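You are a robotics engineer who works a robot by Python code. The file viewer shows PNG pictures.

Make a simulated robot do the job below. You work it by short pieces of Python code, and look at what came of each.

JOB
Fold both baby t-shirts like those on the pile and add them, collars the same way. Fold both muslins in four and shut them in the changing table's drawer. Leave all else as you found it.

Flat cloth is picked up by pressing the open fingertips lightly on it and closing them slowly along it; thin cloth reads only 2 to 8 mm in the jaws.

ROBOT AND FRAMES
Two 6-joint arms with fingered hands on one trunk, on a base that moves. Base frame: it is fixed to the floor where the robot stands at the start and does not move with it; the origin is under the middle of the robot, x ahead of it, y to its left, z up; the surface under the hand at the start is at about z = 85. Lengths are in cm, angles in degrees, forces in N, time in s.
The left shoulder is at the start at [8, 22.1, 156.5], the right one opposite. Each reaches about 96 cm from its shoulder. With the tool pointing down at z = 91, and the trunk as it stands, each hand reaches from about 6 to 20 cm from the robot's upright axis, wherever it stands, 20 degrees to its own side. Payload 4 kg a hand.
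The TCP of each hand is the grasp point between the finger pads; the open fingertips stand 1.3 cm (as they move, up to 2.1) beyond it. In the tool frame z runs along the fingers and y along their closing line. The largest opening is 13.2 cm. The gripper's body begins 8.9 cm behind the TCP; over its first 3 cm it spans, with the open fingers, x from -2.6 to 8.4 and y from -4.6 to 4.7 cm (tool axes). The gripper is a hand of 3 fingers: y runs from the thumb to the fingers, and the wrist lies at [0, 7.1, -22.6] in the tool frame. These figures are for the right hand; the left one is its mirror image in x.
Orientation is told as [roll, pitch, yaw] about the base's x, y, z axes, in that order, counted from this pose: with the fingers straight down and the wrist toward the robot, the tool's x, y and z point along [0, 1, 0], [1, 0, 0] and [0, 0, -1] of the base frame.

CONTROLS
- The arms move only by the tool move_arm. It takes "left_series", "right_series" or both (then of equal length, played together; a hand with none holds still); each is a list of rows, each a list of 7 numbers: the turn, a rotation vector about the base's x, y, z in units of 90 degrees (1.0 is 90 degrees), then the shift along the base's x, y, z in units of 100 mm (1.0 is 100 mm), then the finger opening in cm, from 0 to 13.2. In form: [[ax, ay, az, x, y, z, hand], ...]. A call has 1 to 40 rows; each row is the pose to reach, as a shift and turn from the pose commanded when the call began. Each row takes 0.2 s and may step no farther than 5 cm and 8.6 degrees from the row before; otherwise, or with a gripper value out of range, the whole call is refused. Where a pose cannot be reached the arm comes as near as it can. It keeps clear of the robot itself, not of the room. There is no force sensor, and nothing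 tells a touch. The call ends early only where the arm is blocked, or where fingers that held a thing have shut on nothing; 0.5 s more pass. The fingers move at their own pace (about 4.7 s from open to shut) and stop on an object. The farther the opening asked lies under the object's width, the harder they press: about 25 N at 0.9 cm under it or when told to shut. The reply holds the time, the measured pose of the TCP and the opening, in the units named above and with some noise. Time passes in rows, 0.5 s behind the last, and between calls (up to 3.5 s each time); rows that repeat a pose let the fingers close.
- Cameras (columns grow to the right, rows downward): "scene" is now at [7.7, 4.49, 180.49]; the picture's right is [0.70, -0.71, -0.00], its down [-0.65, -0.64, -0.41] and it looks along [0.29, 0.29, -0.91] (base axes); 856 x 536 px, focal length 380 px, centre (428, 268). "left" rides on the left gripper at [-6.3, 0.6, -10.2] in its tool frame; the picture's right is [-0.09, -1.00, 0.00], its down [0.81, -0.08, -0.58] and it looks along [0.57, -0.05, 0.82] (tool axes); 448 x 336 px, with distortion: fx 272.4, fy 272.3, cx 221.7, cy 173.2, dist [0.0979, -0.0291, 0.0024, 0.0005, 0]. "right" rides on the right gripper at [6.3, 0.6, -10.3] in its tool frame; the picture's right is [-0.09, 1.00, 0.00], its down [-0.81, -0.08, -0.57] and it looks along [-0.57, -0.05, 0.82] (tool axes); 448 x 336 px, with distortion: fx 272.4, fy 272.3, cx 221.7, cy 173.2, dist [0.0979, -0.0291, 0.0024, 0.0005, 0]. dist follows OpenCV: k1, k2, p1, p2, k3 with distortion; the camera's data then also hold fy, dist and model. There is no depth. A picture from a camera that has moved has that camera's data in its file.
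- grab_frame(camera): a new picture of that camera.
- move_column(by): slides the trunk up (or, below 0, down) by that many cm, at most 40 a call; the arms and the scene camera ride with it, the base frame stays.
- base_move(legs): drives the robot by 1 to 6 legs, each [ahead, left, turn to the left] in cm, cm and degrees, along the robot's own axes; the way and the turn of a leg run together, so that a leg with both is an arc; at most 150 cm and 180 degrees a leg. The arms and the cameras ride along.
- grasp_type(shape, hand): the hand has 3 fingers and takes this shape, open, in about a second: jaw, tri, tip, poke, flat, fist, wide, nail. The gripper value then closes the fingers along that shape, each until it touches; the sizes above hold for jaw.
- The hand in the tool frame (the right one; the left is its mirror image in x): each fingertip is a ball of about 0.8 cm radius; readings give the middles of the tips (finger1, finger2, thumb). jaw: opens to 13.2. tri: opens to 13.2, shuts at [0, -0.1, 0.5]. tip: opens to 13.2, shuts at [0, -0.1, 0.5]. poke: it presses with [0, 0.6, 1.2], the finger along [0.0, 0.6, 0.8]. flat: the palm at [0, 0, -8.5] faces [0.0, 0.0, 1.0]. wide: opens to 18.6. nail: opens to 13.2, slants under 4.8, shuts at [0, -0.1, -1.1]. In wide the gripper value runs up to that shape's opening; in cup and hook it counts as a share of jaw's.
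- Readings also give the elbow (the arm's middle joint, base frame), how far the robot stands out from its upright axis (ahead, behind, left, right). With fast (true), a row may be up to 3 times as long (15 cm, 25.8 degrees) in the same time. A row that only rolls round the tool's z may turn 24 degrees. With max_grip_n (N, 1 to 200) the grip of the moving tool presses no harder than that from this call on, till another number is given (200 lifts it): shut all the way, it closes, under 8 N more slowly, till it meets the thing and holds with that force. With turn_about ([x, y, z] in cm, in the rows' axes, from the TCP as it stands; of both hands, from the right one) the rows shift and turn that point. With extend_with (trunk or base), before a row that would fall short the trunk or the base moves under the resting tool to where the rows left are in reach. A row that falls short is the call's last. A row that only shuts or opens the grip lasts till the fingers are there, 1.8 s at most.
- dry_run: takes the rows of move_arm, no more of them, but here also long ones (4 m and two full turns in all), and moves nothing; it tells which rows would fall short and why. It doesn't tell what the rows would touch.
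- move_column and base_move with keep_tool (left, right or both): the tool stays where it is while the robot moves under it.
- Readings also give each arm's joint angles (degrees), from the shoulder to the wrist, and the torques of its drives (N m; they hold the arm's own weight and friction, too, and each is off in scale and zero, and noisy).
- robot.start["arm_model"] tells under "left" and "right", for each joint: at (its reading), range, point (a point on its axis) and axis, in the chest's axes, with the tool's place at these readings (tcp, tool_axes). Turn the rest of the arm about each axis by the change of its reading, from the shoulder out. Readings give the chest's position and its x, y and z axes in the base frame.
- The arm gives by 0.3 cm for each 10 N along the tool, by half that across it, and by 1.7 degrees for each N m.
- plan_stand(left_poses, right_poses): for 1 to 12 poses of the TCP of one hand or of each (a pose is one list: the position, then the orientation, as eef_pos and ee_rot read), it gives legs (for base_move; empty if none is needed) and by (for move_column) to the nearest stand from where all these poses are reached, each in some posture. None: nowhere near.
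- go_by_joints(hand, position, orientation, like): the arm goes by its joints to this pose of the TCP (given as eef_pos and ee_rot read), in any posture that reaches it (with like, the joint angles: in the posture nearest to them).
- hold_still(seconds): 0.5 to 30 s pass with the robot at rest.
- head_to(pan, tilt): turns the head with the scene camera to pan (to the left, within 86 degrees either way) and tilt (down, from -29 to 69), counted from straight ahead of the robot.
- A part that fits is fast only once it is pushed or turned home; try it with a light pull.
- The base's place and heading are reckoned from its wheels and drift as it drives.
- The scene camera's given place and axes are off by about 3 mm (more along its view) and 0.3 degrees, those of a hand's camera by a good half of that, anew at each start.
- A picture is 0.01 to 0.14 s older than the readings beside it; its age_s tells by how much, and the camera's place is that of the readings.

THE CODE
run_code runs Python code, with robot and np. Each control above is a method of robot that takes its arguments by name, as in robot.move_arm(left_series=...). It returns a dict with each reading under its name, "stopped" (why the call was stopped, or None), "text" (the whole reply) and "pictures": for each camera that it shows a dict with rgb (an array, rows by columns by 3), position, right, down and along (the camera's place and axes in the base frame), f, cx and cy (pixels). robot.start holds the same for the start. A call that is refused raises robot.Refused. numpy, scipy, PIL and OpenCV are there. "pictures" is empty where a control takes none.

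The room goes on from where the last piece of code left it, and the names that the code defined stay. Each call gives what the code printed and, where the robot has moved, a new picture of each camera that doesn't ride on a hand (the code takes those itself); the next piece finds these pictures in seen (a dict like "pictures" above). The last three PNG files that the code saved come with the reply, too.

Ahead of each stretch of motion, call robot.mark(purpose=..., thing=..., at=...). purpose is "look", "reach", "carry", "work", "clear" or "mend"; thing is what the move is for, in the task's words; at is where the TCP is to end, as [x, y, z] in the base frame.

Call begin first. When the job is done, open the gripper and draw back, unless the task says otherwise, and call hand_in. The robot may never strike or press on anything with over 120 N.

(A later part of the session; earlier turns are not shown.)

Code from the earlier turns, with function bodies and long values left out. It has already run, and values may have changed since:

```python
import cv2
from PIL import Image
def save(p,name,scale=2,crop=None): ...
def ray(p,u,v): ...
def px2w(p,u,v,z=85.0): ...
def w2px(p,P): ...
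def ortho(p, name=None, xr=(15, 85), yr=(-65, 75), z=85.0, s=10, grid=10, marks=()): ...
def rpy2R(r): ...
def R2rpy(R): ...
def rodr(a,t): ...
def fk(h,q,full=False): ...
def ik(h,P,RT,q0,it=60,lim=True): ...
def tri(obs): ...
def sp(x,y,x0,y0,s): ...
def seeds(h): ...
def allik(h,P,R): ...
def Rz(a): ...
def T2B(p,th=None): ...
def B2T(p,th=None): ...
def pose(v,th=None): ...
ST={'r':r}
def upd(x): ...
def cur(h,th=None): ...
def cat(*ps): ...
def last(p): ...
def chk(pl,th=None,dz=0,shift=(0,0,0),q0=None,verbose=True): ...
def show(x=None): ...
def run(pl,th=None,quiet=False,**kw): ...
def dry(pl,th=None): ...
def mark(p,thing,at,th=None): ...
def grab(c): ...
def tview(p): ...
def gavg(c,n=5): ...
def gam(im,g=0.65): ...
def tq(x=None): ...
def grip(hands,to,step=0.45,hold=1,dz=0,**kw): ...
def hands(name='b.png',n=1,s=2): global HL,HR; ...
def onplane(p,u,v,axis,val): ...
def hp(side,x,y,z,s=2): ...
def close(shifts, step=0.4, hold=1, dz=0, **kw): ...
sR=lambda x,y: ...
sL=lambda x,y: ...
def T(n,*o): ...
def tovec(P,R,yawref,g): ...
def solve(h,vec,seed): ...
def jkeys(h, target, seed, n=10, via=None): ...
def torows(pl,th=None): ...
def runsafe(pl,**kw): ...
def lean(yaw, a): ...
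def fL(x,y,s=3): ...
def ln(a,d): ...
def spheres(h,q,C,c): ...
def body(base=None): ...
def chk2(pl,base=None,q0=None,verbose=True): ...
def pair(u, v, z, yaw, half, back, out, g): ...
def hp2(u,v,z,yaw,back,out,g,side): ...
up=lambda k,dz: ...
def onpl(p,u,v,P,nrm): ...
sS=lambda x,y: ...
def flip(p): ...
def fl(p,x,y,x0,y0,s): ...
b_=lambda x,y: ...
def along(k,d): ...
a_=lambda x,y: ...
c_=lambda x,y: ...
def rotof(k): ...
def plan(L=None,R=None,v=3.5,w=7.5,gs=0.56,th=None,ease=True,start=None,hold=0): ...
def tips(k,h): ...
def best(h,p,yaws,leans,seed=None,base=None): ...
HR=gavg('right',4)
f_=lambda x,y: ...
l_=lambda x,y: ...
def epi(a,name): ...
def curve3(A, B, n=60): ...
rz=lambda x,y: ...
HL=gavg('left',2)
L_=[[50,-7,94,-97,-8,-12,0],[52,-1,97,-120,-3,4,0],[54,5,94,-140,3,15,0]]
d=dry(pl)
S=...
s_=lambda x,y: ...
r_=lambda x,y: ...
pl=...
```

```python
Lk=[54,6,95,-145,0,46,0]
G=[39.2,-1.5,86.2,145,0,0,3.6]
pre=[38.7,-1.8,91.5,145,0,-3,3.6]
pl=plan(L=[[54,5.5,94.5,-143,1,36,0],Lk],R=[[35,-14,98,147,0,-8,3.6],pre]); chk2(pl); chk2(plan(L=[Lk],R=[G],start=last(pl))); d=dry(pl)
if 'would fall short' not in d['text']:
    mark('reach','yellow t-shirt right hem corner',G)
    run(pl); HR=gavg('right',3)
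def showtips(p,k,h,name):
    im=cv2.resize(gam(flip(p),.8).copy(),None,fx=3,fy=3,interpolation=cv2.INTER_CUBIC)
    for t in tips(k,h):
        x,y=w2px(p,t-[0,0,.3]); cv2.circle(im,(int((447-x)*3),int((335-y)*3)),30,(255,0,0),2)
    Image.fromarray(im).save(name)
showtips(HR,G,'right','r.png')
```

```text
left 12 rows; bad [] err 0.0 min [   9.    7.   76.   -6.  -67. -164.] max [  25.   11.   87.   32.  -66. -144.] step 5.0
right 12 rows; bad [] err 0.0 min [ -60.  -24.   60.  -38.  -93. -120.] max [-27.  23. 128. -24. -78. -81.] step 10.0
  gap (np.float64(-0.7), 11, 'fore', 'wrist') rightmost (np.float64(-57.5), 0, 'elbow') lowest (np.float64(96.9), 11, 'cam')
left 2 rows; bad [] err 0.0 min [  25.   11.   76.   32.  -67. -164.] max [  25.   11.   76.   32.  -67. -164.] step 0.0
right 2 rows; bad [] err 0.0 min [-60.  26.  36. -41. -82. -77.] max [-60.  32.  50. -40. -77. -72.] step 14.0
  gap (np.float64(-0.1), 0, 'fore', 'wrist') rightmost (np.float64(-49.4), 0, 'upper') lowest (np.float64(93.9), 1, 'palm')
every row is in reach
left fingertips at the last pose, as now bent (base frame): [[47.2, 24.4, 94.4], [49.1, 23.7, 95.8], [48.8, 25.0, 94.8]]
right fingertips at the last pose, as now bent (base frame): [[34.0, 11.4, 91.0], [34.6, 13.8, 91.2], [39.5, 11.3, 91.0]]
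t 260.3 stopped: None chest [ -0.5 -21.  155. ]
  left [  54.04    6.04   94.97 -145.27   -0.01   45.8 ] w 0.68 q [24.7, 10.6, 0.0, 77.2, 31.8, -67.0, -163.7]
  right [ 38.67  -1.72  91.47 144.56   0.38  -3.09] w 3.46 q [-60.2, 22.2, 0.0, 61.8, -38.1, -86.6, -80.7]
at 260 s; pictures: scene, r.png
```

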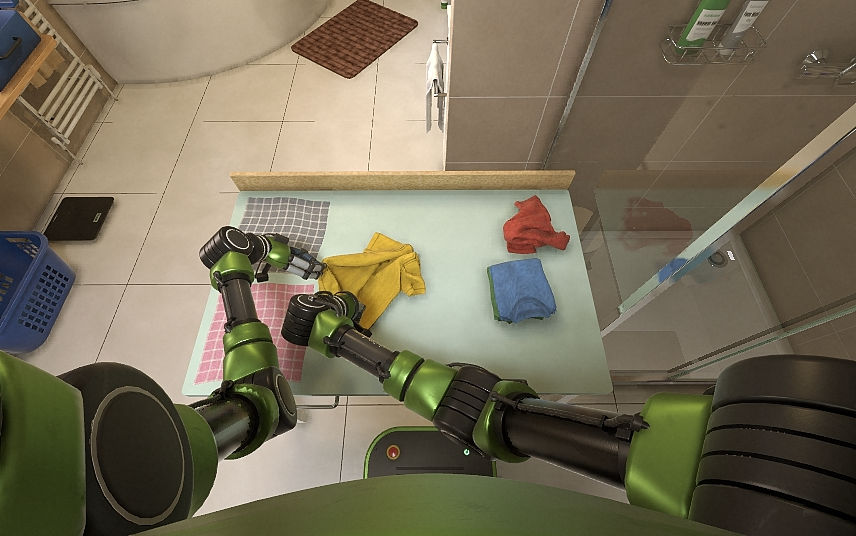

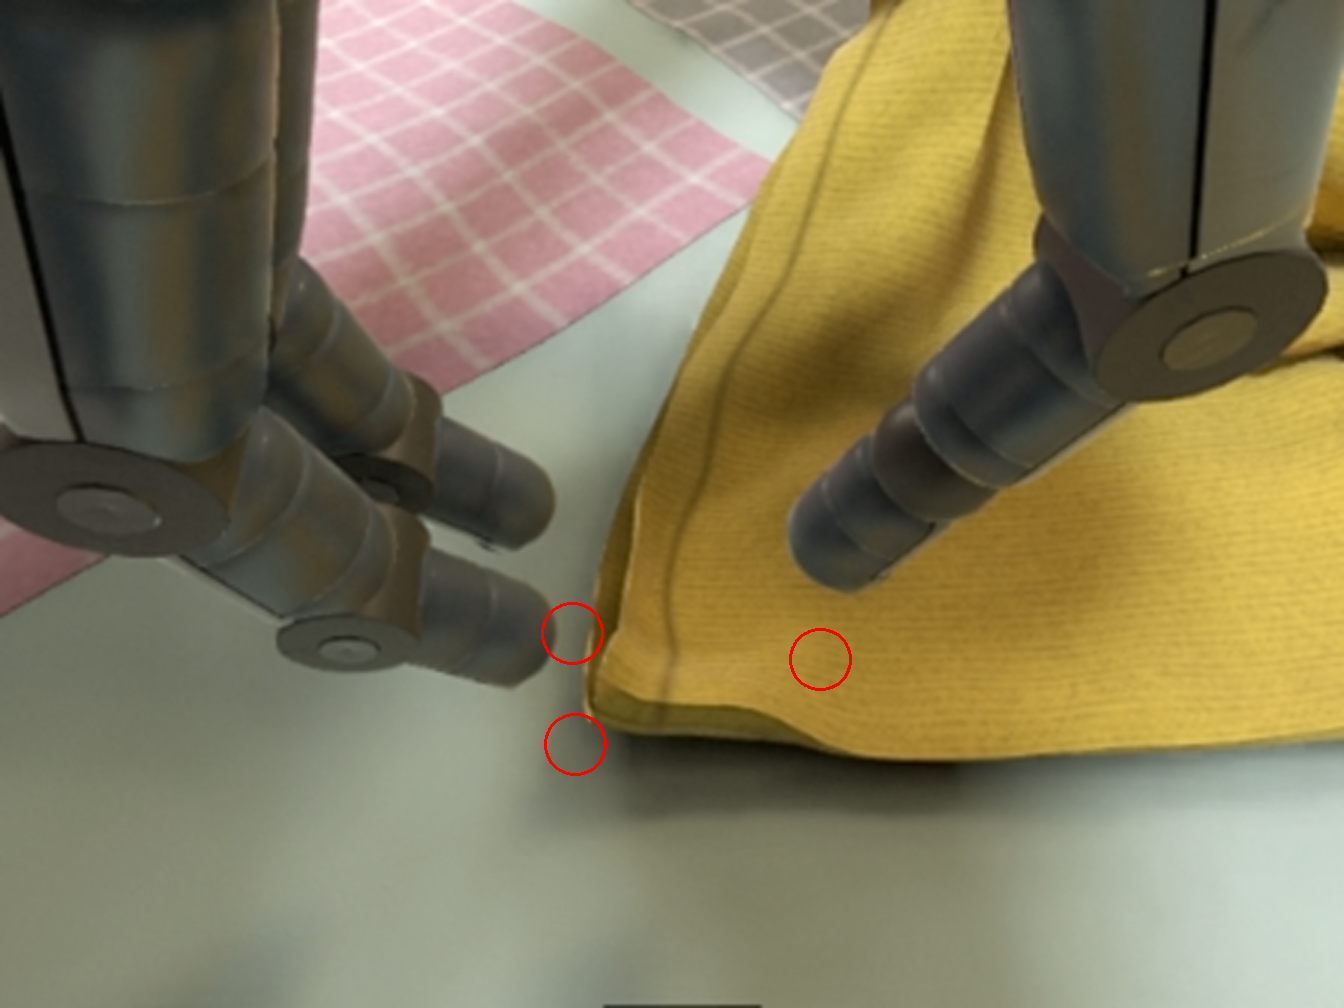

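```python
tq()
G=[39.5,-1.0,86.2,145,0,0,4.0]
pl=plan(L=[[52.5,7.5,95,-145,0,48,0]],R=[G],v=2.2); chk2(pl)
run(pl); tq(); HR=gavg('right',2); a=flip(HR).copy()
save(a,'r.png',3)
```

```text
left tq [-0.48, 11.75, 0.44, 9.59, 0.39, 0.22, 0.05] tips [[-1.2, 0.77, 0.36], [1.15, 0.51, 0.25], [-0.01, -0.55, 0.06]]
    right tq [-0.83, 15.71, -0.01, 7.42, -0.56, 0.07, -0.02] tips [[1.19, 2.59, 0.58], [-1.18, 2.59, 0.48], [0.01, -2.73, 0.4]]
left 4 rows; bad [] err 0.0 min [  25.   11.   76.   32.  -69. -167.] max [  28.   11.   76.   35.  -67. -164.] step 1.0
right 4 rows; bad [] err 0.0 min [-60.  24.  34. -41. -85. -79.] max [-60.  33.  57. -38. -76. -71.] step 10.0
  gap (np.float64(-0.5), 0, 'fore', 'wrist') rightmost (np.float64(-49.2), 0, 'upper') lowest (np.float64(93.9), 3, 'palm')
t 261.5 stopped: None chest [ -0.6 -21.  155. ]
  left [  52.44    7.42   95.   -145.11    0.22   48.16] w 0.68 q [28.1, 10.2, 0.0, 76.9, 34.7, -69.2, -166.4]
  right [ 39.62  -0.91  86.51 145.    -0.52   0.12] w 3.89 q [-60.7, 31.8, 0.0, 36.8, -41.6, -77.0, -71.8]
    left tq [1.52, 10.98, 0.38, 9.6, 0.45, -0.05, 0.1] tips [[-1.2, 0.77, 0.36], [1.15, 0.51, 0.25], [-0.01, -0.55, 0.06]]
    right tq [-0.82, 14.15, 0.18, 5.36, 0.13, 0.24, 0.13] tips [[1.22, 2.84, 0.49], [-1.21, 2.85, 0.64], [0.01, -2.8, 0.36]]
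at 262 s; pictures: scene, r.png
```

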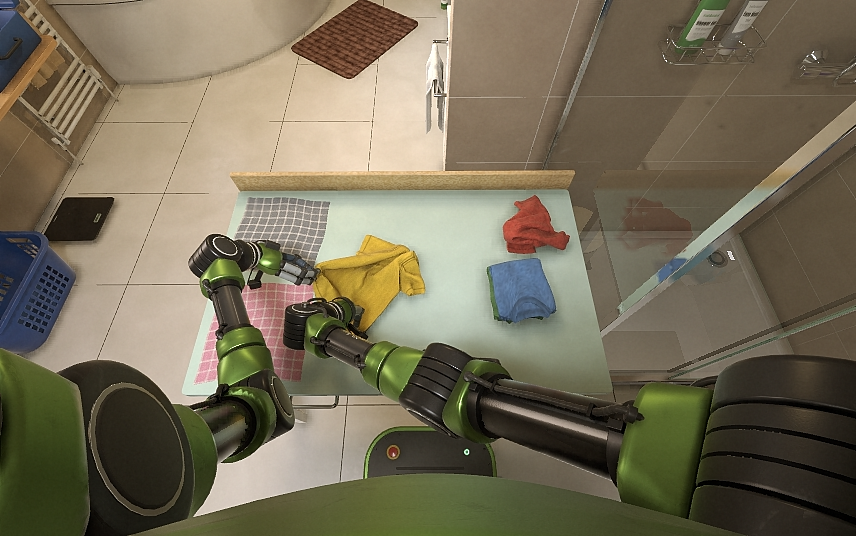

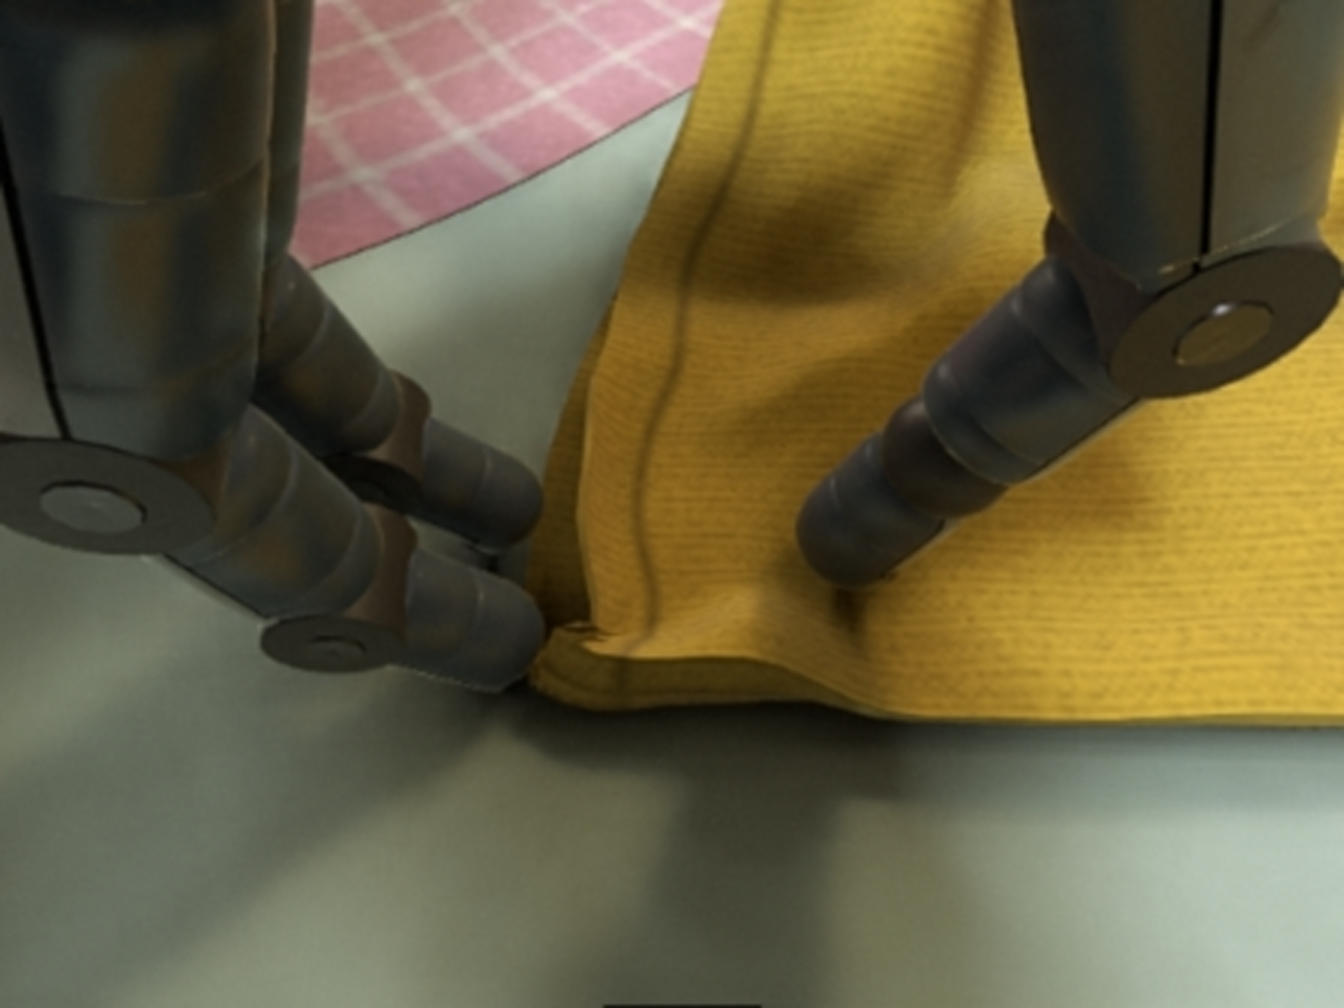

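```python
close(dict(right=(0,0)),step=0.45)
HR=gavg('right',2); save(flip(HR),'r.png',2)
def SF(th_,c):
    a=np.array([np.cos(np.radians(th_)),np.sin(np.radians(th_))]); l=np.array([-a[1],a[0]])
    return lambda s,t:np.array(c)+a*(s-17.5)+l*t
QL0=[10,10,0,90,-10,-90,-100]; QR0=[-20,10,0,90,-20,-90,-100]
QL0=np.array(ST['r']['left_joint angles']); QR0=np.array(ST['r']['right_joint angles'])
def ev(L,R,base,name):
    pl={'left':np.array(L,float),'right':np.array(R,float)}
    C,c=body(base); out=[]; Q={}
    for h,q in(('left',[0,15,0,70,-20,-90,-90]),('right',[-20,15,0,70,-20,-90,-90])):
        qs=[];es=[]; q=np.array(q,float)
        for k in pl[h]:
            P,R_=pose(k); q,e=ik(h,C.T@(P-c),C.T@R_,q,250); qs.append(q); es.append(e)
        Q[h]=np.array(qs); out.append(np.round(es,1).tolist())
    g=[]
    for i in range(len(L)):
        A,ra,na=spheres('left',Q['left'][i],C,c); B,rb,nb=spheres('right',Q['right'][i],C,c)
        g.append(round(float((np.linalg.norm(A[:,None]-B[None],axis=2)-ra[:,None]-rb[None]).min()),1))
    print(' ',name,'errL',out[0],'errR',out[1],'gap',g)
for th_ in (12,22,35):
  for base in ((0,0,0,-3),(0,6,0,-3),(4,0,0,0)):
    f=SF(th_,(51,-14.5)); print(th_,base)
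    for sg,nm in((1,'A'),(-1,'B')):
        L=[[*f(25.5,sg*20),86.2,th_-95,0,0,3],[*f(25.5,sg*7.3),97,th_-95,-5,12,0],[*f(25.5,-sg*5.4),87.5,th_-95,0,5,0]]
        R=[[*f(2.5,sg*12),86.2,th_+90,0,0,3],[*f(2.5,sg*7.3),91,th_+90,-8,-8,0],[*f(2.5,sg*2.6),87.5,th_+90,-8,-8,0]]
        ev(L,R,base,nm)
    L=[];R=[]
    for s_,z in((32.5,86.5),(17.5,100),(2.5,89)):
        L.append(hp2(*f(s_,5.5),z,th_-170,0,10,0,'left')); R.append(hp2(*f(s_,-5.5),z,th_+165,0,10,0,'right'))
    ev(L,R,base,'X')
```

```text
t 264.1 stopped: None chest [ -0.5 -21.  155. ]
  left [  52.49    7.48   94.99 -145.11    0.22   48.16] w 0.68 q [28.1, 10.2, 0.0, 77.0, 34.7, -69.3, -166.4]
  right [ 39.54  -0.96  86.27 145.1   -0.14  -0.02] w 0.97 q [-60.6, 31.5, 0.0, 37.0, -41.3, -76.7, -71.9]
12 (0, 0, 0, -3)
  A errL [0.0, 0.0, 0.0] errR [0.0, 0.0, 0.0] gap [-7.2, -5.3, 2.1]
  B errL [7.5, 48.4, 49.4] errR [0.0, 0.0, 0.0] gap [2.1, 15.7, 11.5]
  X errL [0.0, 0.0, 0.0] errR [0.0, 0.0, 0.0] gap [0.8, 0.6, 1.5]
12 (0, 6, 0, -3)
  A errL [0.0, 0.0, 2.0] errR [0.0, 0.0, 0.0] gap [-6.0, -2.5, 4.2]
  B errL [11.9, 0.0, 0.0] errR [0.0, 0.0, 0.0] gap [1.9, 3.5, 4.0]
  X errL [0.0, 0.0, 0.0] errR [0.0, 0.0, 0.0] gap [0.8, 0.7, 1.7]
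12 (4, 0, 0, 0)
  A errL [0.0, 0.0, 0.0] errR [0.0, 0.0, 0.0] gap [-6.4, -4.9, 1.2]
  B errL [8.2, 0.0, 0.0] errR [0.0, 0.0, 0.0] gap [2.9, 1.7, 2.2]
  X errL [0.0, 0.0, 0.0] errR [0.0, 0.0, 0.0] gap [0.9, 0.7, 2.1]
22 (0, 0, 0, -3)
  A errL [0.0, 0.0, 0.4] errR [0.0, 0.0, 0.0] gap [-5.8, -2.5, 4.7]
  B errL [10.0, 51.0, 50.5] errR [0.0, 0.0, 0.0] gap [3.1, 13.9, 13.1]
  X errL [0.0, 0.0, 0.0] errR [1.2, 0.0, 0.0] gap [0.9, 0.8, 1.9]
22 (0, 6, 0, -3)
  A errL [0.0, 0.0, 2.5] errR [0.0, 0.0, 0.0] gap [-3.2, 0.1, 4.9]
  B errL [11.8, 53.1, 50.5] errR [0.0, 0.0, 0.0] gap [2.7, 17.4, 19.1]
  X errL [0.0, 0.0, 0.0] errR [0.0, 0.0, 0.0] gap [1.1, 1.1, 2.3]
22 (4, 0, 0, 0)
  A errL [0.0, 0.0, 0.0] errR [0.0, 0.0, 0.0] gap [-5.2, -1.3, 4.0]
  B errL [8.5, 50.8, 49.9] errR [0.0, 0.0, 0.0] gap [4.2, 20.8, 18.2]
  X errL [0.0, 0.0, 0.0] errR [0.0, 0.0, 0.0] gap [1.0, 0.9, 2.3]
35 (0, 0, 0, -3)
  A errL [0.0, 1.9, 1.1] errR [0.0, 0.0, 0.0] gap [-1.9, 0.7, 7.3]
  B errL [11.7, 53.5, 53.9] errR [0.0, 0.0, 0.0] gap [3.6, 18.9, 17.0]
  X errL [0.0, 0.0, 0.0] errR [2.8, 0.5, 3.9] gap [1.2, 1.4, 2.9]
35 (0, 6, 0, -3)
  A errL [0.0, 3.0, 2.7] errR [0.0, 0.0, 0.0] gap [1.1, 4.1, 8.7]
  B errL [13.6, 56.0, 53.1] errR [0.0, 0.0, 0.0] gap [4.3, 20.3, 23.2]
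  X errL [0.0, 0.0, 0.0] errR [7.3, 92.3, 103.8] gap [2.3, 32.6, 32.6]
35 (4, 0, 0, 0)
  A errL [0.0, 0.7, 0.0] errR [0.0, 0.0, 0.0] gap [-0.9, 2.0, 8.1]
  B errL [10.2, 52.2, 51.7] errR [0.0, 0.0, 0.0] gap [4.4, 21.1, 19.2]
  X errL [0.0, 0.0, 0.0] errR [1.4, 0.0, 3.2] gap [1.4, 1.6, 2.9]
at 264 s; pictures: scene, r.png
```

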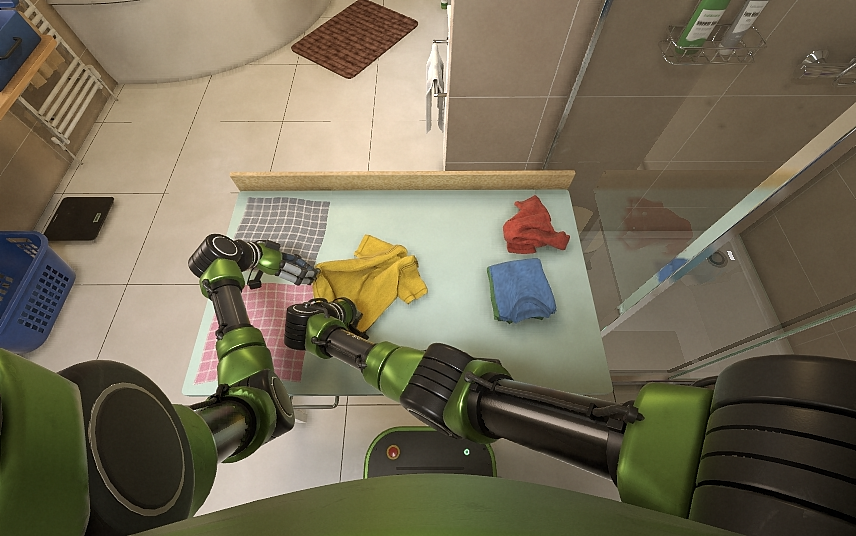

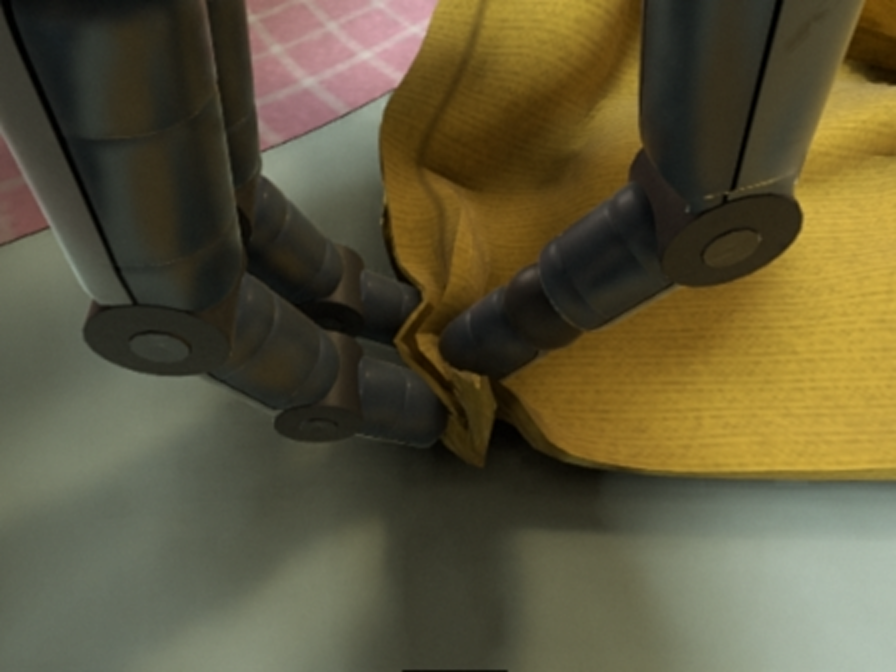

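```python
for th_ in (0,):
  for uc in (46,50):
   for base in ((0,6.5,0,-8),(4,6.5,0,-6),(7,6.5,0,-4)):
    f=SF(th_,(uc,-14.5)); print(th_,uc,base)
    for ys in (127,150):
        R=[[*f(25,19.5),86.2,ys,0,0,3],[*f(25,7.3),97,ys-20,-8,-8,0],[*f(25,-5),87.5,ys-40,0,-5,0]]
        L=[[*f(2.5,12),86.2,-90,0,0,3],[*f(2.5,7.3),91,-90,-5,15,0],[*f(2.5,2.6),87.5,-90,0,15,0]]
        ev(L,R,base,'A%d'%ys)
    L=[];R=[]
    for s_,z in((32.5,86.5),(17.5,100),(2.5,89)):
        L.append(hp2(*f(s_,5.5),z,th_-170,0,10,0,'left')); R.append(hp2(*f(s_,-5.5),z,th_+170,0,10,0,'right'))
    ev(L,R,base,'X')
```

```text
0 46 (0, 6.5, 0, -8)
  A127 errL [0.4, 0.0, 0.0] errR [2.2, 0.0, 0.0] gap [-1.6, -1.9, 0.5]
  A150 errL [0.4, 0.0, 0.0] errR [0.0, 0.0, 0.0] gap [-3.1, -2.3, -0.1]
  X errL [0.0, 0.0, 0.0] errR [0.0, 0.0, 0.0] gap [1.2, 1.2, 2.3]
0 46 (4, 6.5, 0, -6)
  A127 errL [0.1, 0.0, 0.0] errR [1.2, 0.0, 0.0] gap [-0.8, -0.7, 1.5]
  A150 errL [0.1, 0.0, 0.0] errR [0.0, 0.0, 0.0] gap [-4.3, -1.0, 0.9]
  X errL [0.0, 0.0, 0.0] errR [0.0, 0.0, 0.0] gap [1.3, 1.3, 3.1]
0 46 (7, 6.5, 0, -4)
  A127 errL [0.0, 0.0, 0.0] errR [1.0, 0.0, 0.0] gap [0.9, 0.4, 2.5]
  A150 errL [0.0, 0.0, 0.0] errR [0.0, 0.0, 0.0] gap [-3.6, -0.1, 1.8]
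  X errL [0.0, 0.0, 0.0] errR [0.0, 0.0, 0.0] gap [1.3, 1.5, 3.8]
0 50 (0, 6.5, 0, -8)
  A127 errL [0.0, 0.0, 0.0] errR [4.4, 46.7, 48.5] gap [0.0, 10.3, 7.6]
  A150 errL [0.0, 0.0, 0.0] errR [2.3, 36.1, 41.9] gap [-1.2, 1.4, 7.7]
  X errL [0.0, 0.0, 0.0] errR [0.0, 0.0, 0.0] gap [1.2, 1.1, 1.9]
0 50 (4, 6.5, 0, -6)
  A127 errL [0.0, 0.0, 0.0] errR [3.1, 47.8, 49.4] gap [0.4, 11.6, 9.4]
  A150 errL [0.0, 0.0, 0.0] errR [0.8, 0.0, 0.0] gap [-3.0, -2.1, -0.1]
  X errL [0.0, 0.0, 0.0] errR [0.0, 0.0, 0.0] gap [1.2, 1.2, 2.4]
0 50 (7, 6.5, 0, -4)
  A127 errL [0.0, 0.0, 0.0] errR [2.6, 45.6, 48.9] gap [2.9, 7.5, 14.1]
  A150 errL [0.0, 0.0, 0.0] errR [0.3, 0.0, 0.0] gap [-0.7, -1.1, 0.7]
  X errL [0.0, 0.0, 0.0] errR [0.0, 0.0, 0.0] gap [1.3, 1.3, 3.0]
at 264 s; pictures: none, as the robot has not moved
```

```python
def ev(L,R,base,name,pr=True):
    pl={'left':np.array(L,float),'right':np.array(R,float)}
    C,c=body(base); out=[]; Q={}
    for h,q0 in(('left',[0,15,0,70,-20,-90,-90]),('right',[-20,15,0,70,-20,-90,-90])):
        qs=[];es=[]; q=np.array(q0,float)
        for k in pl[h]:
            P,R_=pose(k); q1,e=ik(h,C.T@(P-c),C.T@R_,q,150)
            if e>.1:
                for s7 in (-150,-60):
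                    qq=np.array(q0,float); qq[6]=s7; q2,e2=ik(h,C.T@(P-c),C.T@R_,qq,150)
                    if e2<e and q2[6]<30: q1,e=q2,e2
            q=q1 if e<.1 else np.array(q0,float); qs.append(q1); es.append(e)
        Q[h]=np.array(qs); out.append(np.round(es,1).tolist())
    g=[]
    for i in range(len(L)):
        A,ra,na=spheres('left',Q['left'][i],C,c); B,rb,nb=spheres('right',Q['right'][i],C,c)
        g.append(round(float((np.linalg.norm(A[:,None]-B[None],axis=2)-ra[:,None]-rb[None]).min()),1))
    if pr: print(' ',name,'errL',out[0],'errR',out[1],'gap',g)
    return Q
for th_ in (40,50):
   for base in ((0,0,0,-9),(0,5,0,-9),(4,3,0,-6)):
    f=SF(th_,(49,-14.5)); print(th_,base)
    L=[[*f(25.5,19),86.2,th_-135,0,0,3],[*f(25.5,7.3),97,th_-160,0,10,0],[*f(25.5,-4.4),87.5,-165,0,5,0]]
    R=[[*f(2.5,12),86.2,th_+90,0,0,3],[*f(2.5,7.3),91,th_+90,0,-8,0],[*f(2.5,2.6),87.5,th_+90,0,-8,0]]
    ev(L,R,base,'A')
    L=[[*f(25.5,-19),86.2,-180,0,0,3],[*f(25.5,-7.3),97,-155,0,5,0],[*f(25.5,4.4),87.5,-120,0,5,0]]
    R=[[*f(2.5,-12),86.2,th_+90,0,0,3],[*f(2.5,-7.3),91,th_+90,0,-8,0],[*f(2.5,-2.6),87.5,th_+90,0,-8,0]]
    ev(L,R,base,'B')
    L=[];R=[]
    for s_,z,yr in((32,86.5,198),(17.5,100,194),(3,89,188)):
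        L.append([*f(s_,5.5),z,th_-175,*ln(10,th_+90),0]); R.append([*f(s_,-5.5),z,yr,*ln(10,th_-90),0])
    ev(L,R,base,'X')
```

```text
40 (0, 0, 0, -9)
  A errL [0.0, 0.0, 0.0] errR [0.0, 0.0, 0.0] gap [-1.7, 2.3, 1.9]
  B errL [0.0, 0.0, 0.0] errR [0.0, 0.0, 0.0] gap [1.7, 5.0, 5.6]
  X errL [0.0, 0.0, 0.0] errR [0.0, 0.0, 0.0] gap [1.5, 1.3, 1.9]
40 (0, 5, 0, -9)
  A errL [0.0, 0.0, 0.0] errR [0.0, 0.0, 0.0] gap [0.6, 4.2, 3.5]
  B errL [0.0, 0.0, 0.0] errR [0.0, 0.0, 0.0] gap [3.2, 5.9, 6.7]
  X errL [0.0, 0.0, 0.0] errR [0.2, 0.0, 0.6] gap [1.9, 1.6, 1.6]
40 (4, 3, 0, -6)
  A errL [0.0, 0.0, 0.0] errR [0.0, 0.0, 0.0] gap [0.5, 4.3, 3.8]
  B errL [0.0, 0.0, 0.0] errR [0.0, 0.0, 0.0] gap [3.1, 6.2, 6.8]
  X errL [0.0, 0.0, 0.0] errR [0.0, 0.0, 0.0] gap [1.8, 1.7, 1.8]
50 (0, 0, 0, -9)
  A errL [0.0, 0.0, 0.0] errR [0.0, 0.0, 0.0] gap [1.6, 5.4, 5.3]
  B errL [0.0, 0.0, 0.0] errR [0.0, 0.0, 0.0] gap [3.9, 7.4, 6.9]
  X errL [0.0, 0.0, 0.0] errR [0.0, 0.0, 0.0] gap [1.1, 1.0, -0.2]
50 (0, 5, 0, -9)
  A errL [0.0, 0.0, 0.0] errR [0.0, 0.0, 0.0] gap [3.7, 7.1, 6.6]
  B errL [0.0, 0.0, 0.0] errR [0.0, 0.0, 0.0] gap [5.2, 7.9, 6.6]
  X errL [0.0, 0.0, 0.0] errR [0.0, 0.0, 1.5] gap [1.6, 0.5, -1.7]
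50 (4, 3, 0, -6)
  A errL [0.0, 0.0, 0.0] errR [0.0, 0.0, 0.0] gap [3.7, 7.3, 6.8]
  B errL [0.0, 0.0, 0.0] errR [0.0, 0.0, 0.0] gap [5.2, 8.2, 6.9]
  X errL [0.0, 0.0, 0.0] errR [0.0, 0.0, 0.0] gap [1.5, 1.1, -0.4]
at 264 s; pictures: none, as the robot has not moved
```

```python
for th_ in (-40,-48):
   for base in ((0,0,0,-9),(0,4,0,-9)):
    f=SF(th_,(49.5,-13.7)); print(th_,base)
    R=[[*f(25.5,19),86.2,180,0,0,3],[*f(25.5,7.3),97,155,0,-5,0],[*f(25.5,-4.4),87.5,120,0,-5,0]]
    L=[[*f(3,12.3),87,th_-90,0,8,3],[*f(3,7.3),91,th_-90,0,8,0],[*f(3,2.3),87.5,th_-90,0,8,0]]
    ev(L,R,base,'A')
    R=[[*f(25.5,-19),86.2,th_+135,0,0,3],[*f(25.5,-7.3),97,th_+160,0,-10,0],[*f(25.5,4.4),87.5,165,0,-5,0]]
    L=[[*f(2.5,-12),86.2,th_-90,0,0,3],[*f(2.5,-7.3),91,th_-90,0,8,0],[*f(2.5,-2.6),87.5,th_-90,0,8,0]]
    ev(L,R,base,'B')
    L=[];R=[]
    for s_,z,yl in((32,86.5,-192),(17.5,100,-185),(3,89,-172)):
        L.append([*f(s_,5.5),z,yl,*ln(12,th_+90),0]); R.append([*f(s_,-5.5),z,th_+175,*ln(12,th_-90),0])
    ev(L,R,base,'X')
th_=-42; f=SF(th_,(49.5,-13.7))
def LD(ds,z,bl,ol,br,orr):
    return ([*f(3+ds,12.0),z,th_-90,*(np.array(ln(ol,th_+90))+ln(bl,180)),0],[*f(2.5+ds,-11.3),z,th_+185,*(np.array(ln(orr,th_-90))+ln(br,180)),0])
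ks=[LD(12,104,8,35,5,8),LD(28,121,22,30,18,8),LD(33,120,22,30,18,8),LD(22,108,12,28,8,8),LD(10,96,3,25,0,8),LD(0,88,0,22,0,5)]
pl=plan(L=[k[0] for k in ks],R=[k[1] for k in ks]); chk2(pl); print(np.round(ks,1))
```

```text
-40 (0, 0, 0, -9)
  A errL [0.0, 0.0, 0.0] errR [4.3, 0.0, 0.0] gap [4.8, 6.4, 5.8]
  B errL [0.0, 0.0, 0.0] errR [0.0, 0.0, 0.0] gap [3.8, 6.8, 5.5]
  X errL [1.5, 0.0, 0.2] errR [0.0, 0.0, 0.0] gap [3.4, 1.7, -1.7]
-40 (0, 4, 0, -9)
  A errL [0.0, 0.0, 0.0] errR [2.5, 0.0, 0.0] gap [5.9, 6.3, 6.1]
  B errL [0.0, 0.0, 0.0] errR [0.0, 0.0, 0.0] gap [2.5, 5.8, 4.6]
  X errL [0.0, 0.0, 0.0] errR [0.0, 0.0, 0.0] gap [3.2, 2.3, -0.4]
-48 (0, 0, 0, -9)
  A errL [0.0, 0.0, 0.0] errR [3.8, 0.0, 0.0] gap [5.6, 6.6, 5.5]
  B errL [0.0, 0.0, 0.0] errR [0.0, 0.0, 0.0] gap [5.6, 8.9, 7.7]
  X errL [0.3, 0.0, 0.6] errR [0.0, 0.0, 0.0] gap [1.9, -0.3, -4.6]
-48 (0, 4, 0, -9)
  A errL [0.0, 0.0, 0.0] errR [2.2, 0.0, 0.0] gap [6.6, 6.9, 5.8]
  B errL [0.0, 0.0, 0.0] errR [0.0, 0.0, 0.0] gap [4.7, 8.0, 7.2]
  X errL [0.0, 0.0, 0.0] errR [0.0, 0.0, 0.0] gap [2.5, 0.5, -2.9]
left 31 rows; bad [] err 0.0 min [ -13.    5.   75.  -15. -102. -163.] max [  26.   42.   95.   31.  -71. -117.] step 8.0
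right 31 rows; bad [] err 0.0 min [ -64.   -6.   46.  -45.  -94. -128.] max [-19.  27. 132. -34. -79. -75.] step 16.0
  gap (np.float64(1.8), 0, 'fore', 'wrist') rightmost (np.float64(-51.4), 9, 'elbow') lowest (np.float64(94.9), 30, 'palm')
[[[  55.7   -3.1  104.  -132.    15.4   26.     0. ]
  [  39.7  -20.1  104.   143.   -10.4   -5.9    0. ]]

 [[  67.6  -13.8  121.  -132.    -1.9   22.3    0. ]
  [  51.6  -30.8  121.   143.   -23.4   -5.9    0. ]]

 [[  71.3  -17.2  120.  -132.    -1.9   22.3    0. ]
  [  55.3  -34.1  120.   143.   -23.4   -5.9    0. ]]

 [[  63.1   -9.8  108.  -132.     6.7   20.8    0. ]
  [  47.1  -26.8  108.   143.   -13.4   -5.9    0. ]]

 [[  54.2   -1.8   96.  -132.    13.7   18.6    0. ]
  [  38.2  -18.8   96.   143.    -5.4   -5.9    0. ]]

 [[  46.8    4.9   88.  -132.    14.7   16.3    0. ]
  [  30.8  -12.1   88.   143.    -3.3   -3.7    0. ]]]
at 264 s; pictures: none, as the robot has not moved
```

```python
def LD(ds,z,bl,ol,br,orr,dt=0,hw=0):
    return ([*f(3+ds,12.0+dt-hw),z,th_-90,*(np.array(ln(ol,th_+90))+ln(bl,180)),0],[*f(2.5+ds,-11.3+dt+hw),z,th_+185,*(np.array(ln(orr,th_-90))+ln(br,180)),0])
ks=[LD(6,97,8,40,3,8,5,1.2),LD(17,110,14,35,10,8,3,0.2),LD(32,121.5,22,30,18,8,2.5,0)]
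pl=plan(L=[k[0] for k in ks],R=[k[1] for k in ks]); chk2(pl); d=dry(pl)
print(np.linalg.norm(pl['left'][:,:3]-pl['right'][:,:3],axis=1).round(1))
if 'would fall short' not in d['text']:
    mark('work','yellow t-shirt: hang it out by the hem',ks[-1][1])
    run(pl)
    S=gavg('scene',3); save(S,'s.png',4,crop=(330,120,550,350)); hands('h.png',2)
```

```text
left 18 rows; bad [] err 0.0 min [ -11.   11.   74.  -14.  -97. -163.] max [  27.   44.   86.   31.  -71. -119.] step 8.0
right 18 rows; bad [] err 0.0 min [ -60.    0.   43.  -45.  -92. -128.] max [-22.  28. 124. -36. -79. -74.] step 13.0
  gap (np.float64(0.3), 5, 'elbow', 'wrist') rightmost (np.float64(-49.2), 0, 'upper') lowest (np.float64(94.7), 0, 'palm')
every row is in reach
left fingertips at the last pose, as now bent (base frame): [[71.5, 11.4, 121.1], [73.7, 10.7, 121.8], [73.0, 12.2, 121.4]]
right fingertips at the last pose, as now bent (base frame): [[62.9, -10.7, 120.6], [63.5, -8.5, 121.4], [64.4, -10.1, 121.6]]
[17.8 17.9 18.4 19.1 20.1 21.1 21.9 22.3 22.5 22.7 22.8 23.1 23.2 23.4 23.4 23.4 23.3 23.3]
t 268.2 stopped: None chest [ -0.3 -21.2 155. ]
  left [  72.17  -14.85  121.58 -132.01   -1.44   22.58] w 0.68 q [-11.0, 44.0, 0.0, 76.2, -13.7, -94.6, -119.2]
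  right [ 56.26 -31.76 121.55 143.29 -23.19  -6.38] w 0.94 q [-21.7, 10.4, 0.0, 125.1, -35.2, -87.1, -129.0]
at 269 s; pictures: scene, s.png, h.png
```

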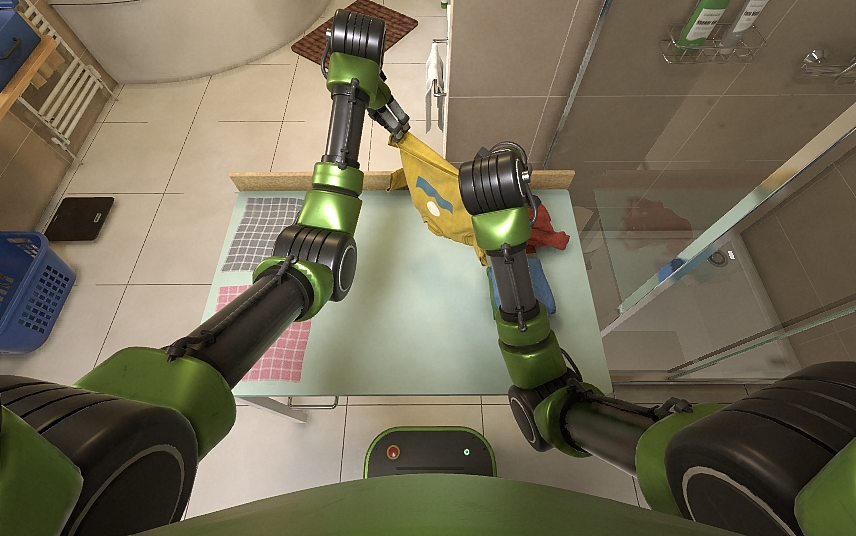

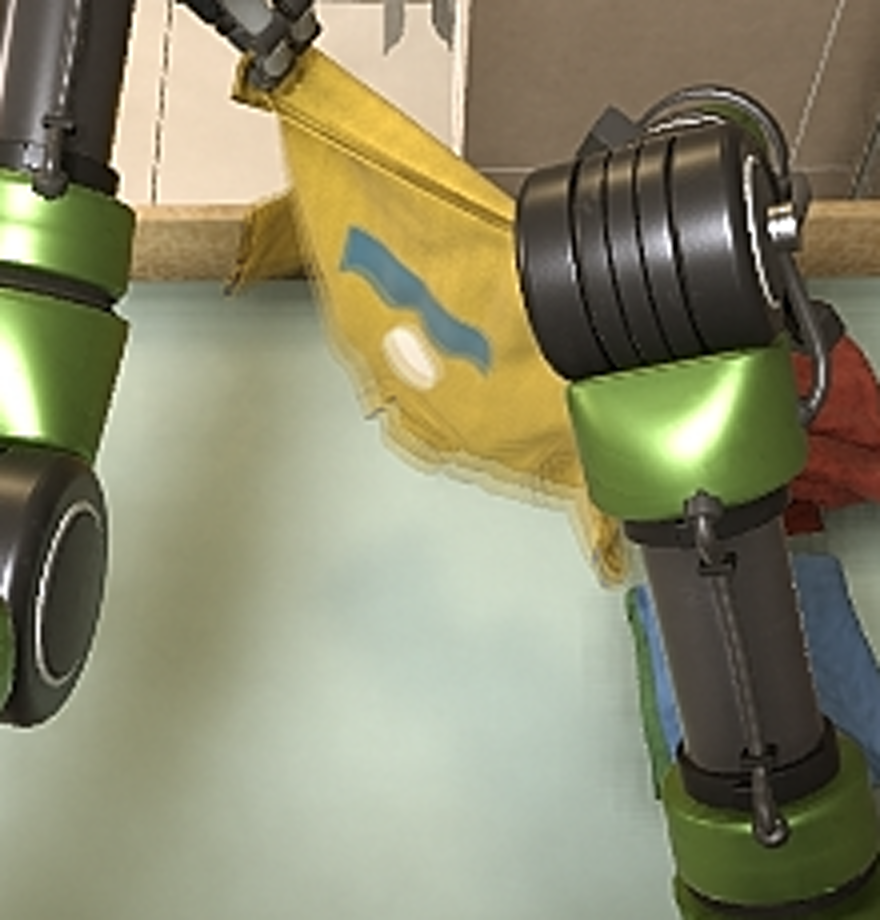

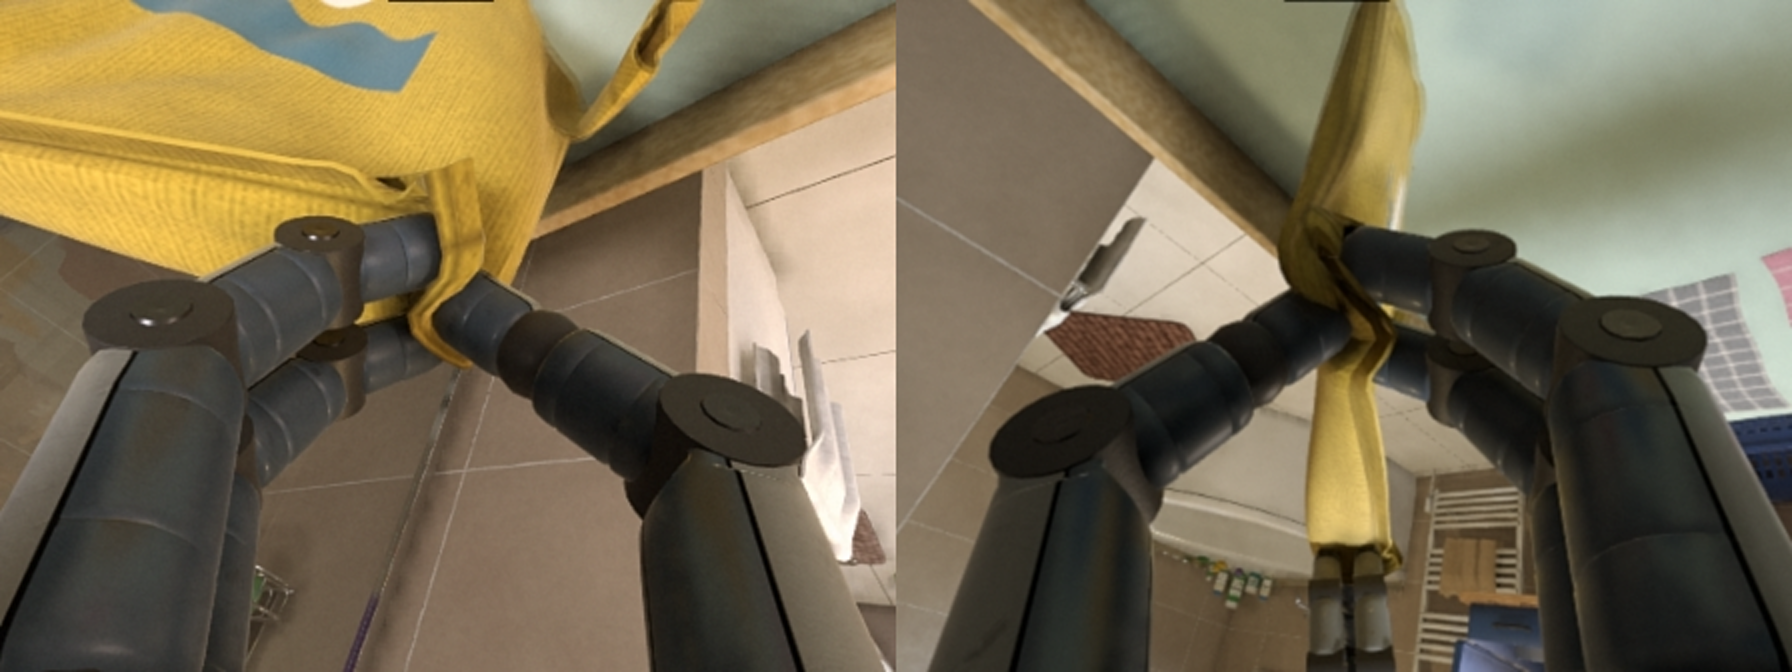

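```python
S=gavg('scene',5); save(S,'s.png',7,crop=(375,120,510,280)); hands('h.png',2)
s_=lambda x,y:(S,*sp(x,y,375,120,7))
```

```text
at 273 s; pictures: s.png, h.png
```

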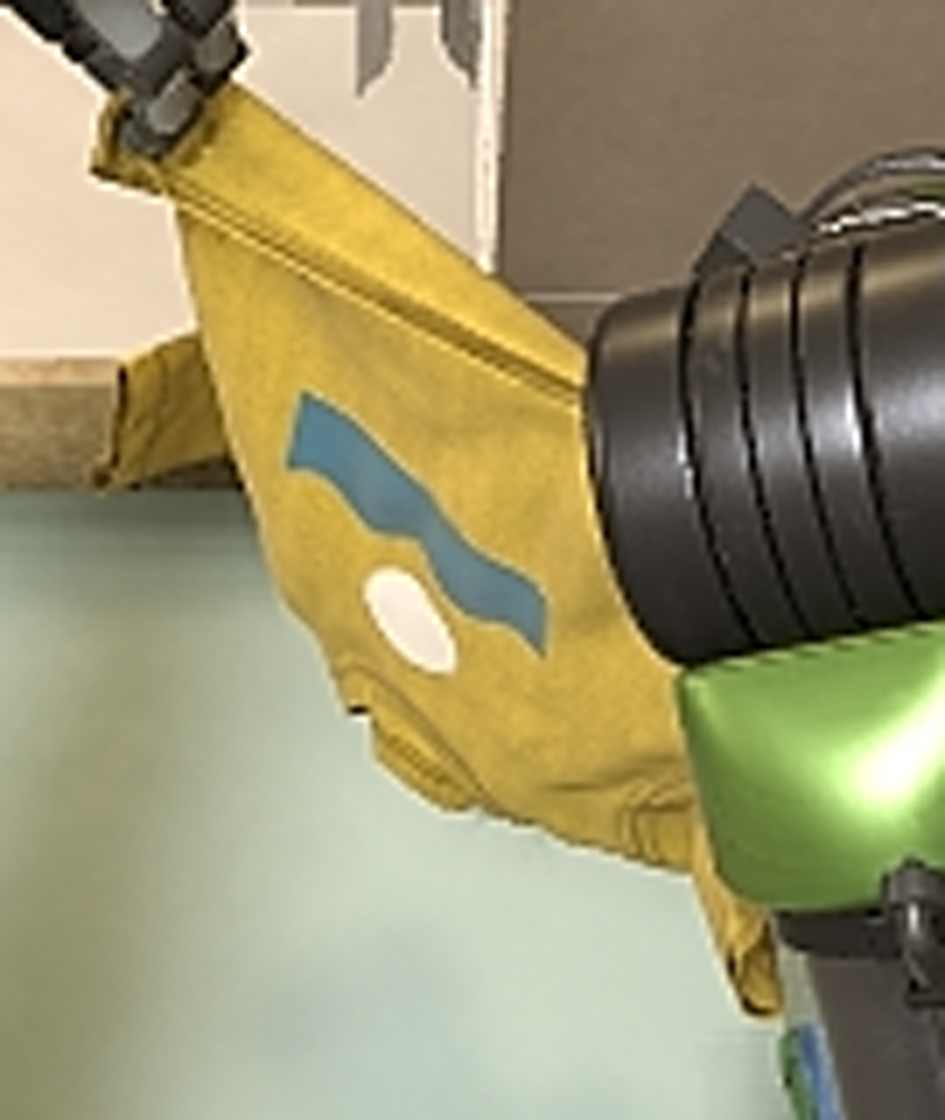

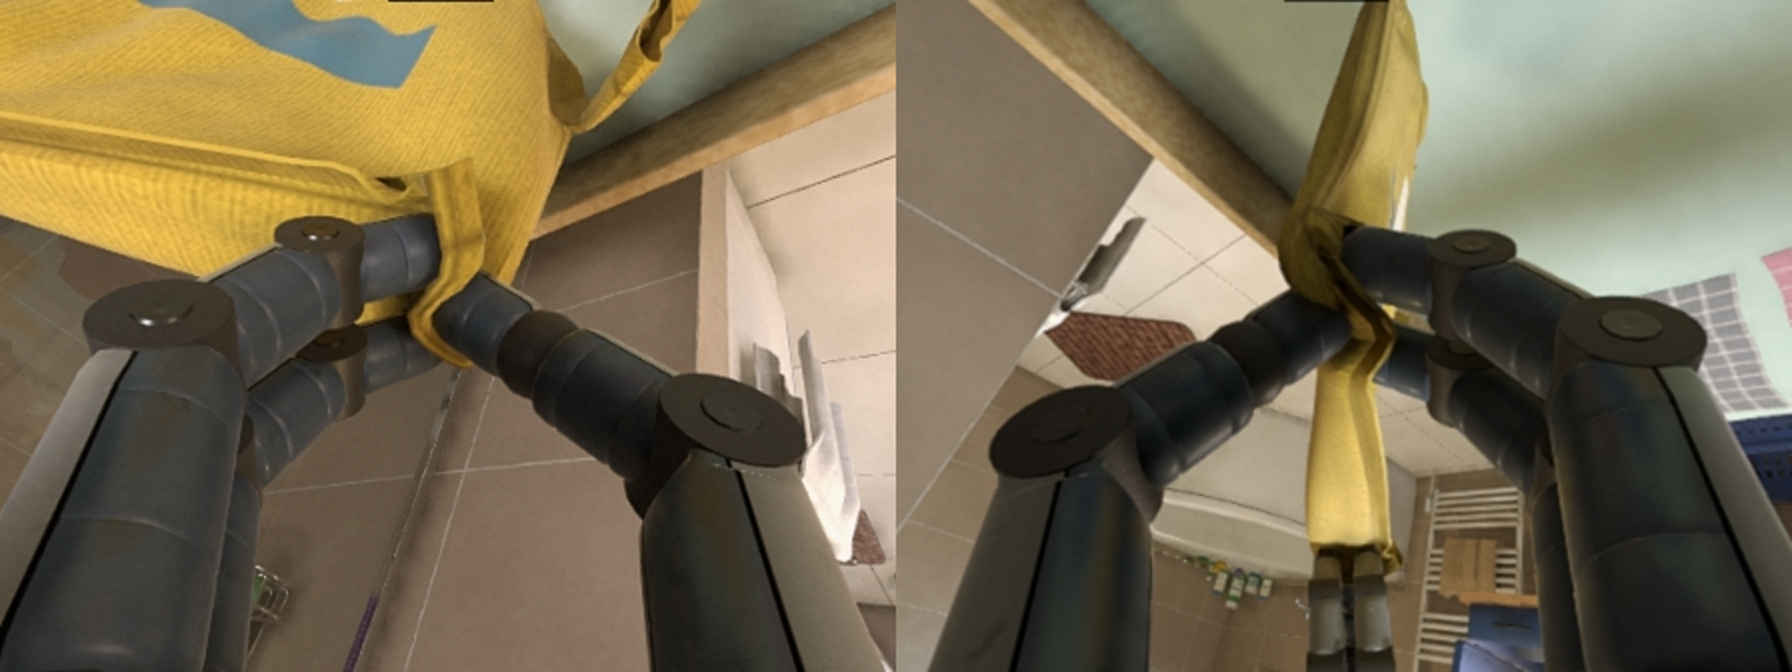

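```python
ks=[LD(31.5,118.5,20,30,16,8,2.3),LD(21.5,109,12,28,8,8,1.6),LD(9.5,97.5,3,26,0,8,0.7),LD(0.8,89.5,0,22,0,6,0),LD(0,87.6,0,20,0,5,0)]
pl=plan(L=[k[0] for k in ks],R=[k[1] for k in ks],v=3.0); chk2(pl); d=dry(pl)
if 'would fall short' not in d['text']:
    mark('work','yellow t-shirt: lay it flat, front down',ks[-1][1])
    run(pl)
    S=gavg('scene',4); save(S,'s.png',4,crop=(280,190,520,400)); hands('h.png',2)
```

```text
left 18 rows; bad [] err 0.0 min [ -11.    4.   73.  -14.  -93. -137.] max [   8.   44.   84.  -10.  -70. -119.] step 3.0
right 18 rows; bad [] err 0.0 min [ -64.   -3.   82.  -41.  -90. -128.] max [-22.  10. 123. -35. -85. -74.] step 5.0
  gap (np.float64(1.9), 15, 'elbow', 'wrist') rightmost (np.float64(-50.1), 10, 'elbow') lowest (np.float64(94.6), 17, 'palm')
every row is in reach
left fingertips at the last pose, as now bent (base frame): [[40.6, 21.0, 87.5], [42.9, 20.2, 87.5], [42.2, 21.7, 87.4]]
right fingertips at the last pose, as now bent (base frame): [[32.0, -1.4, 87.1], [32.7, 0.9, 87.3], [33.6, -0.6, 87.5]]
t 277.5 stopped: None chest [ -0.6 -21.1 155. ]
  left [  46.74    5.17   87.48 -132.08   13.13   14.69] w 0.65 q [7.5, 4.0, 0.0, 81.3, -14.0, -70.0, -136.1]
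  right [ 30.89 -11.91  87.64 142.64  -3.83  -3.37] w 0.94 q [-64.6, 1.1, 0.0, 82.6, -41.1, -89.0, -73.8]
at 277 s; pictures: scene, s.png, h.png
```

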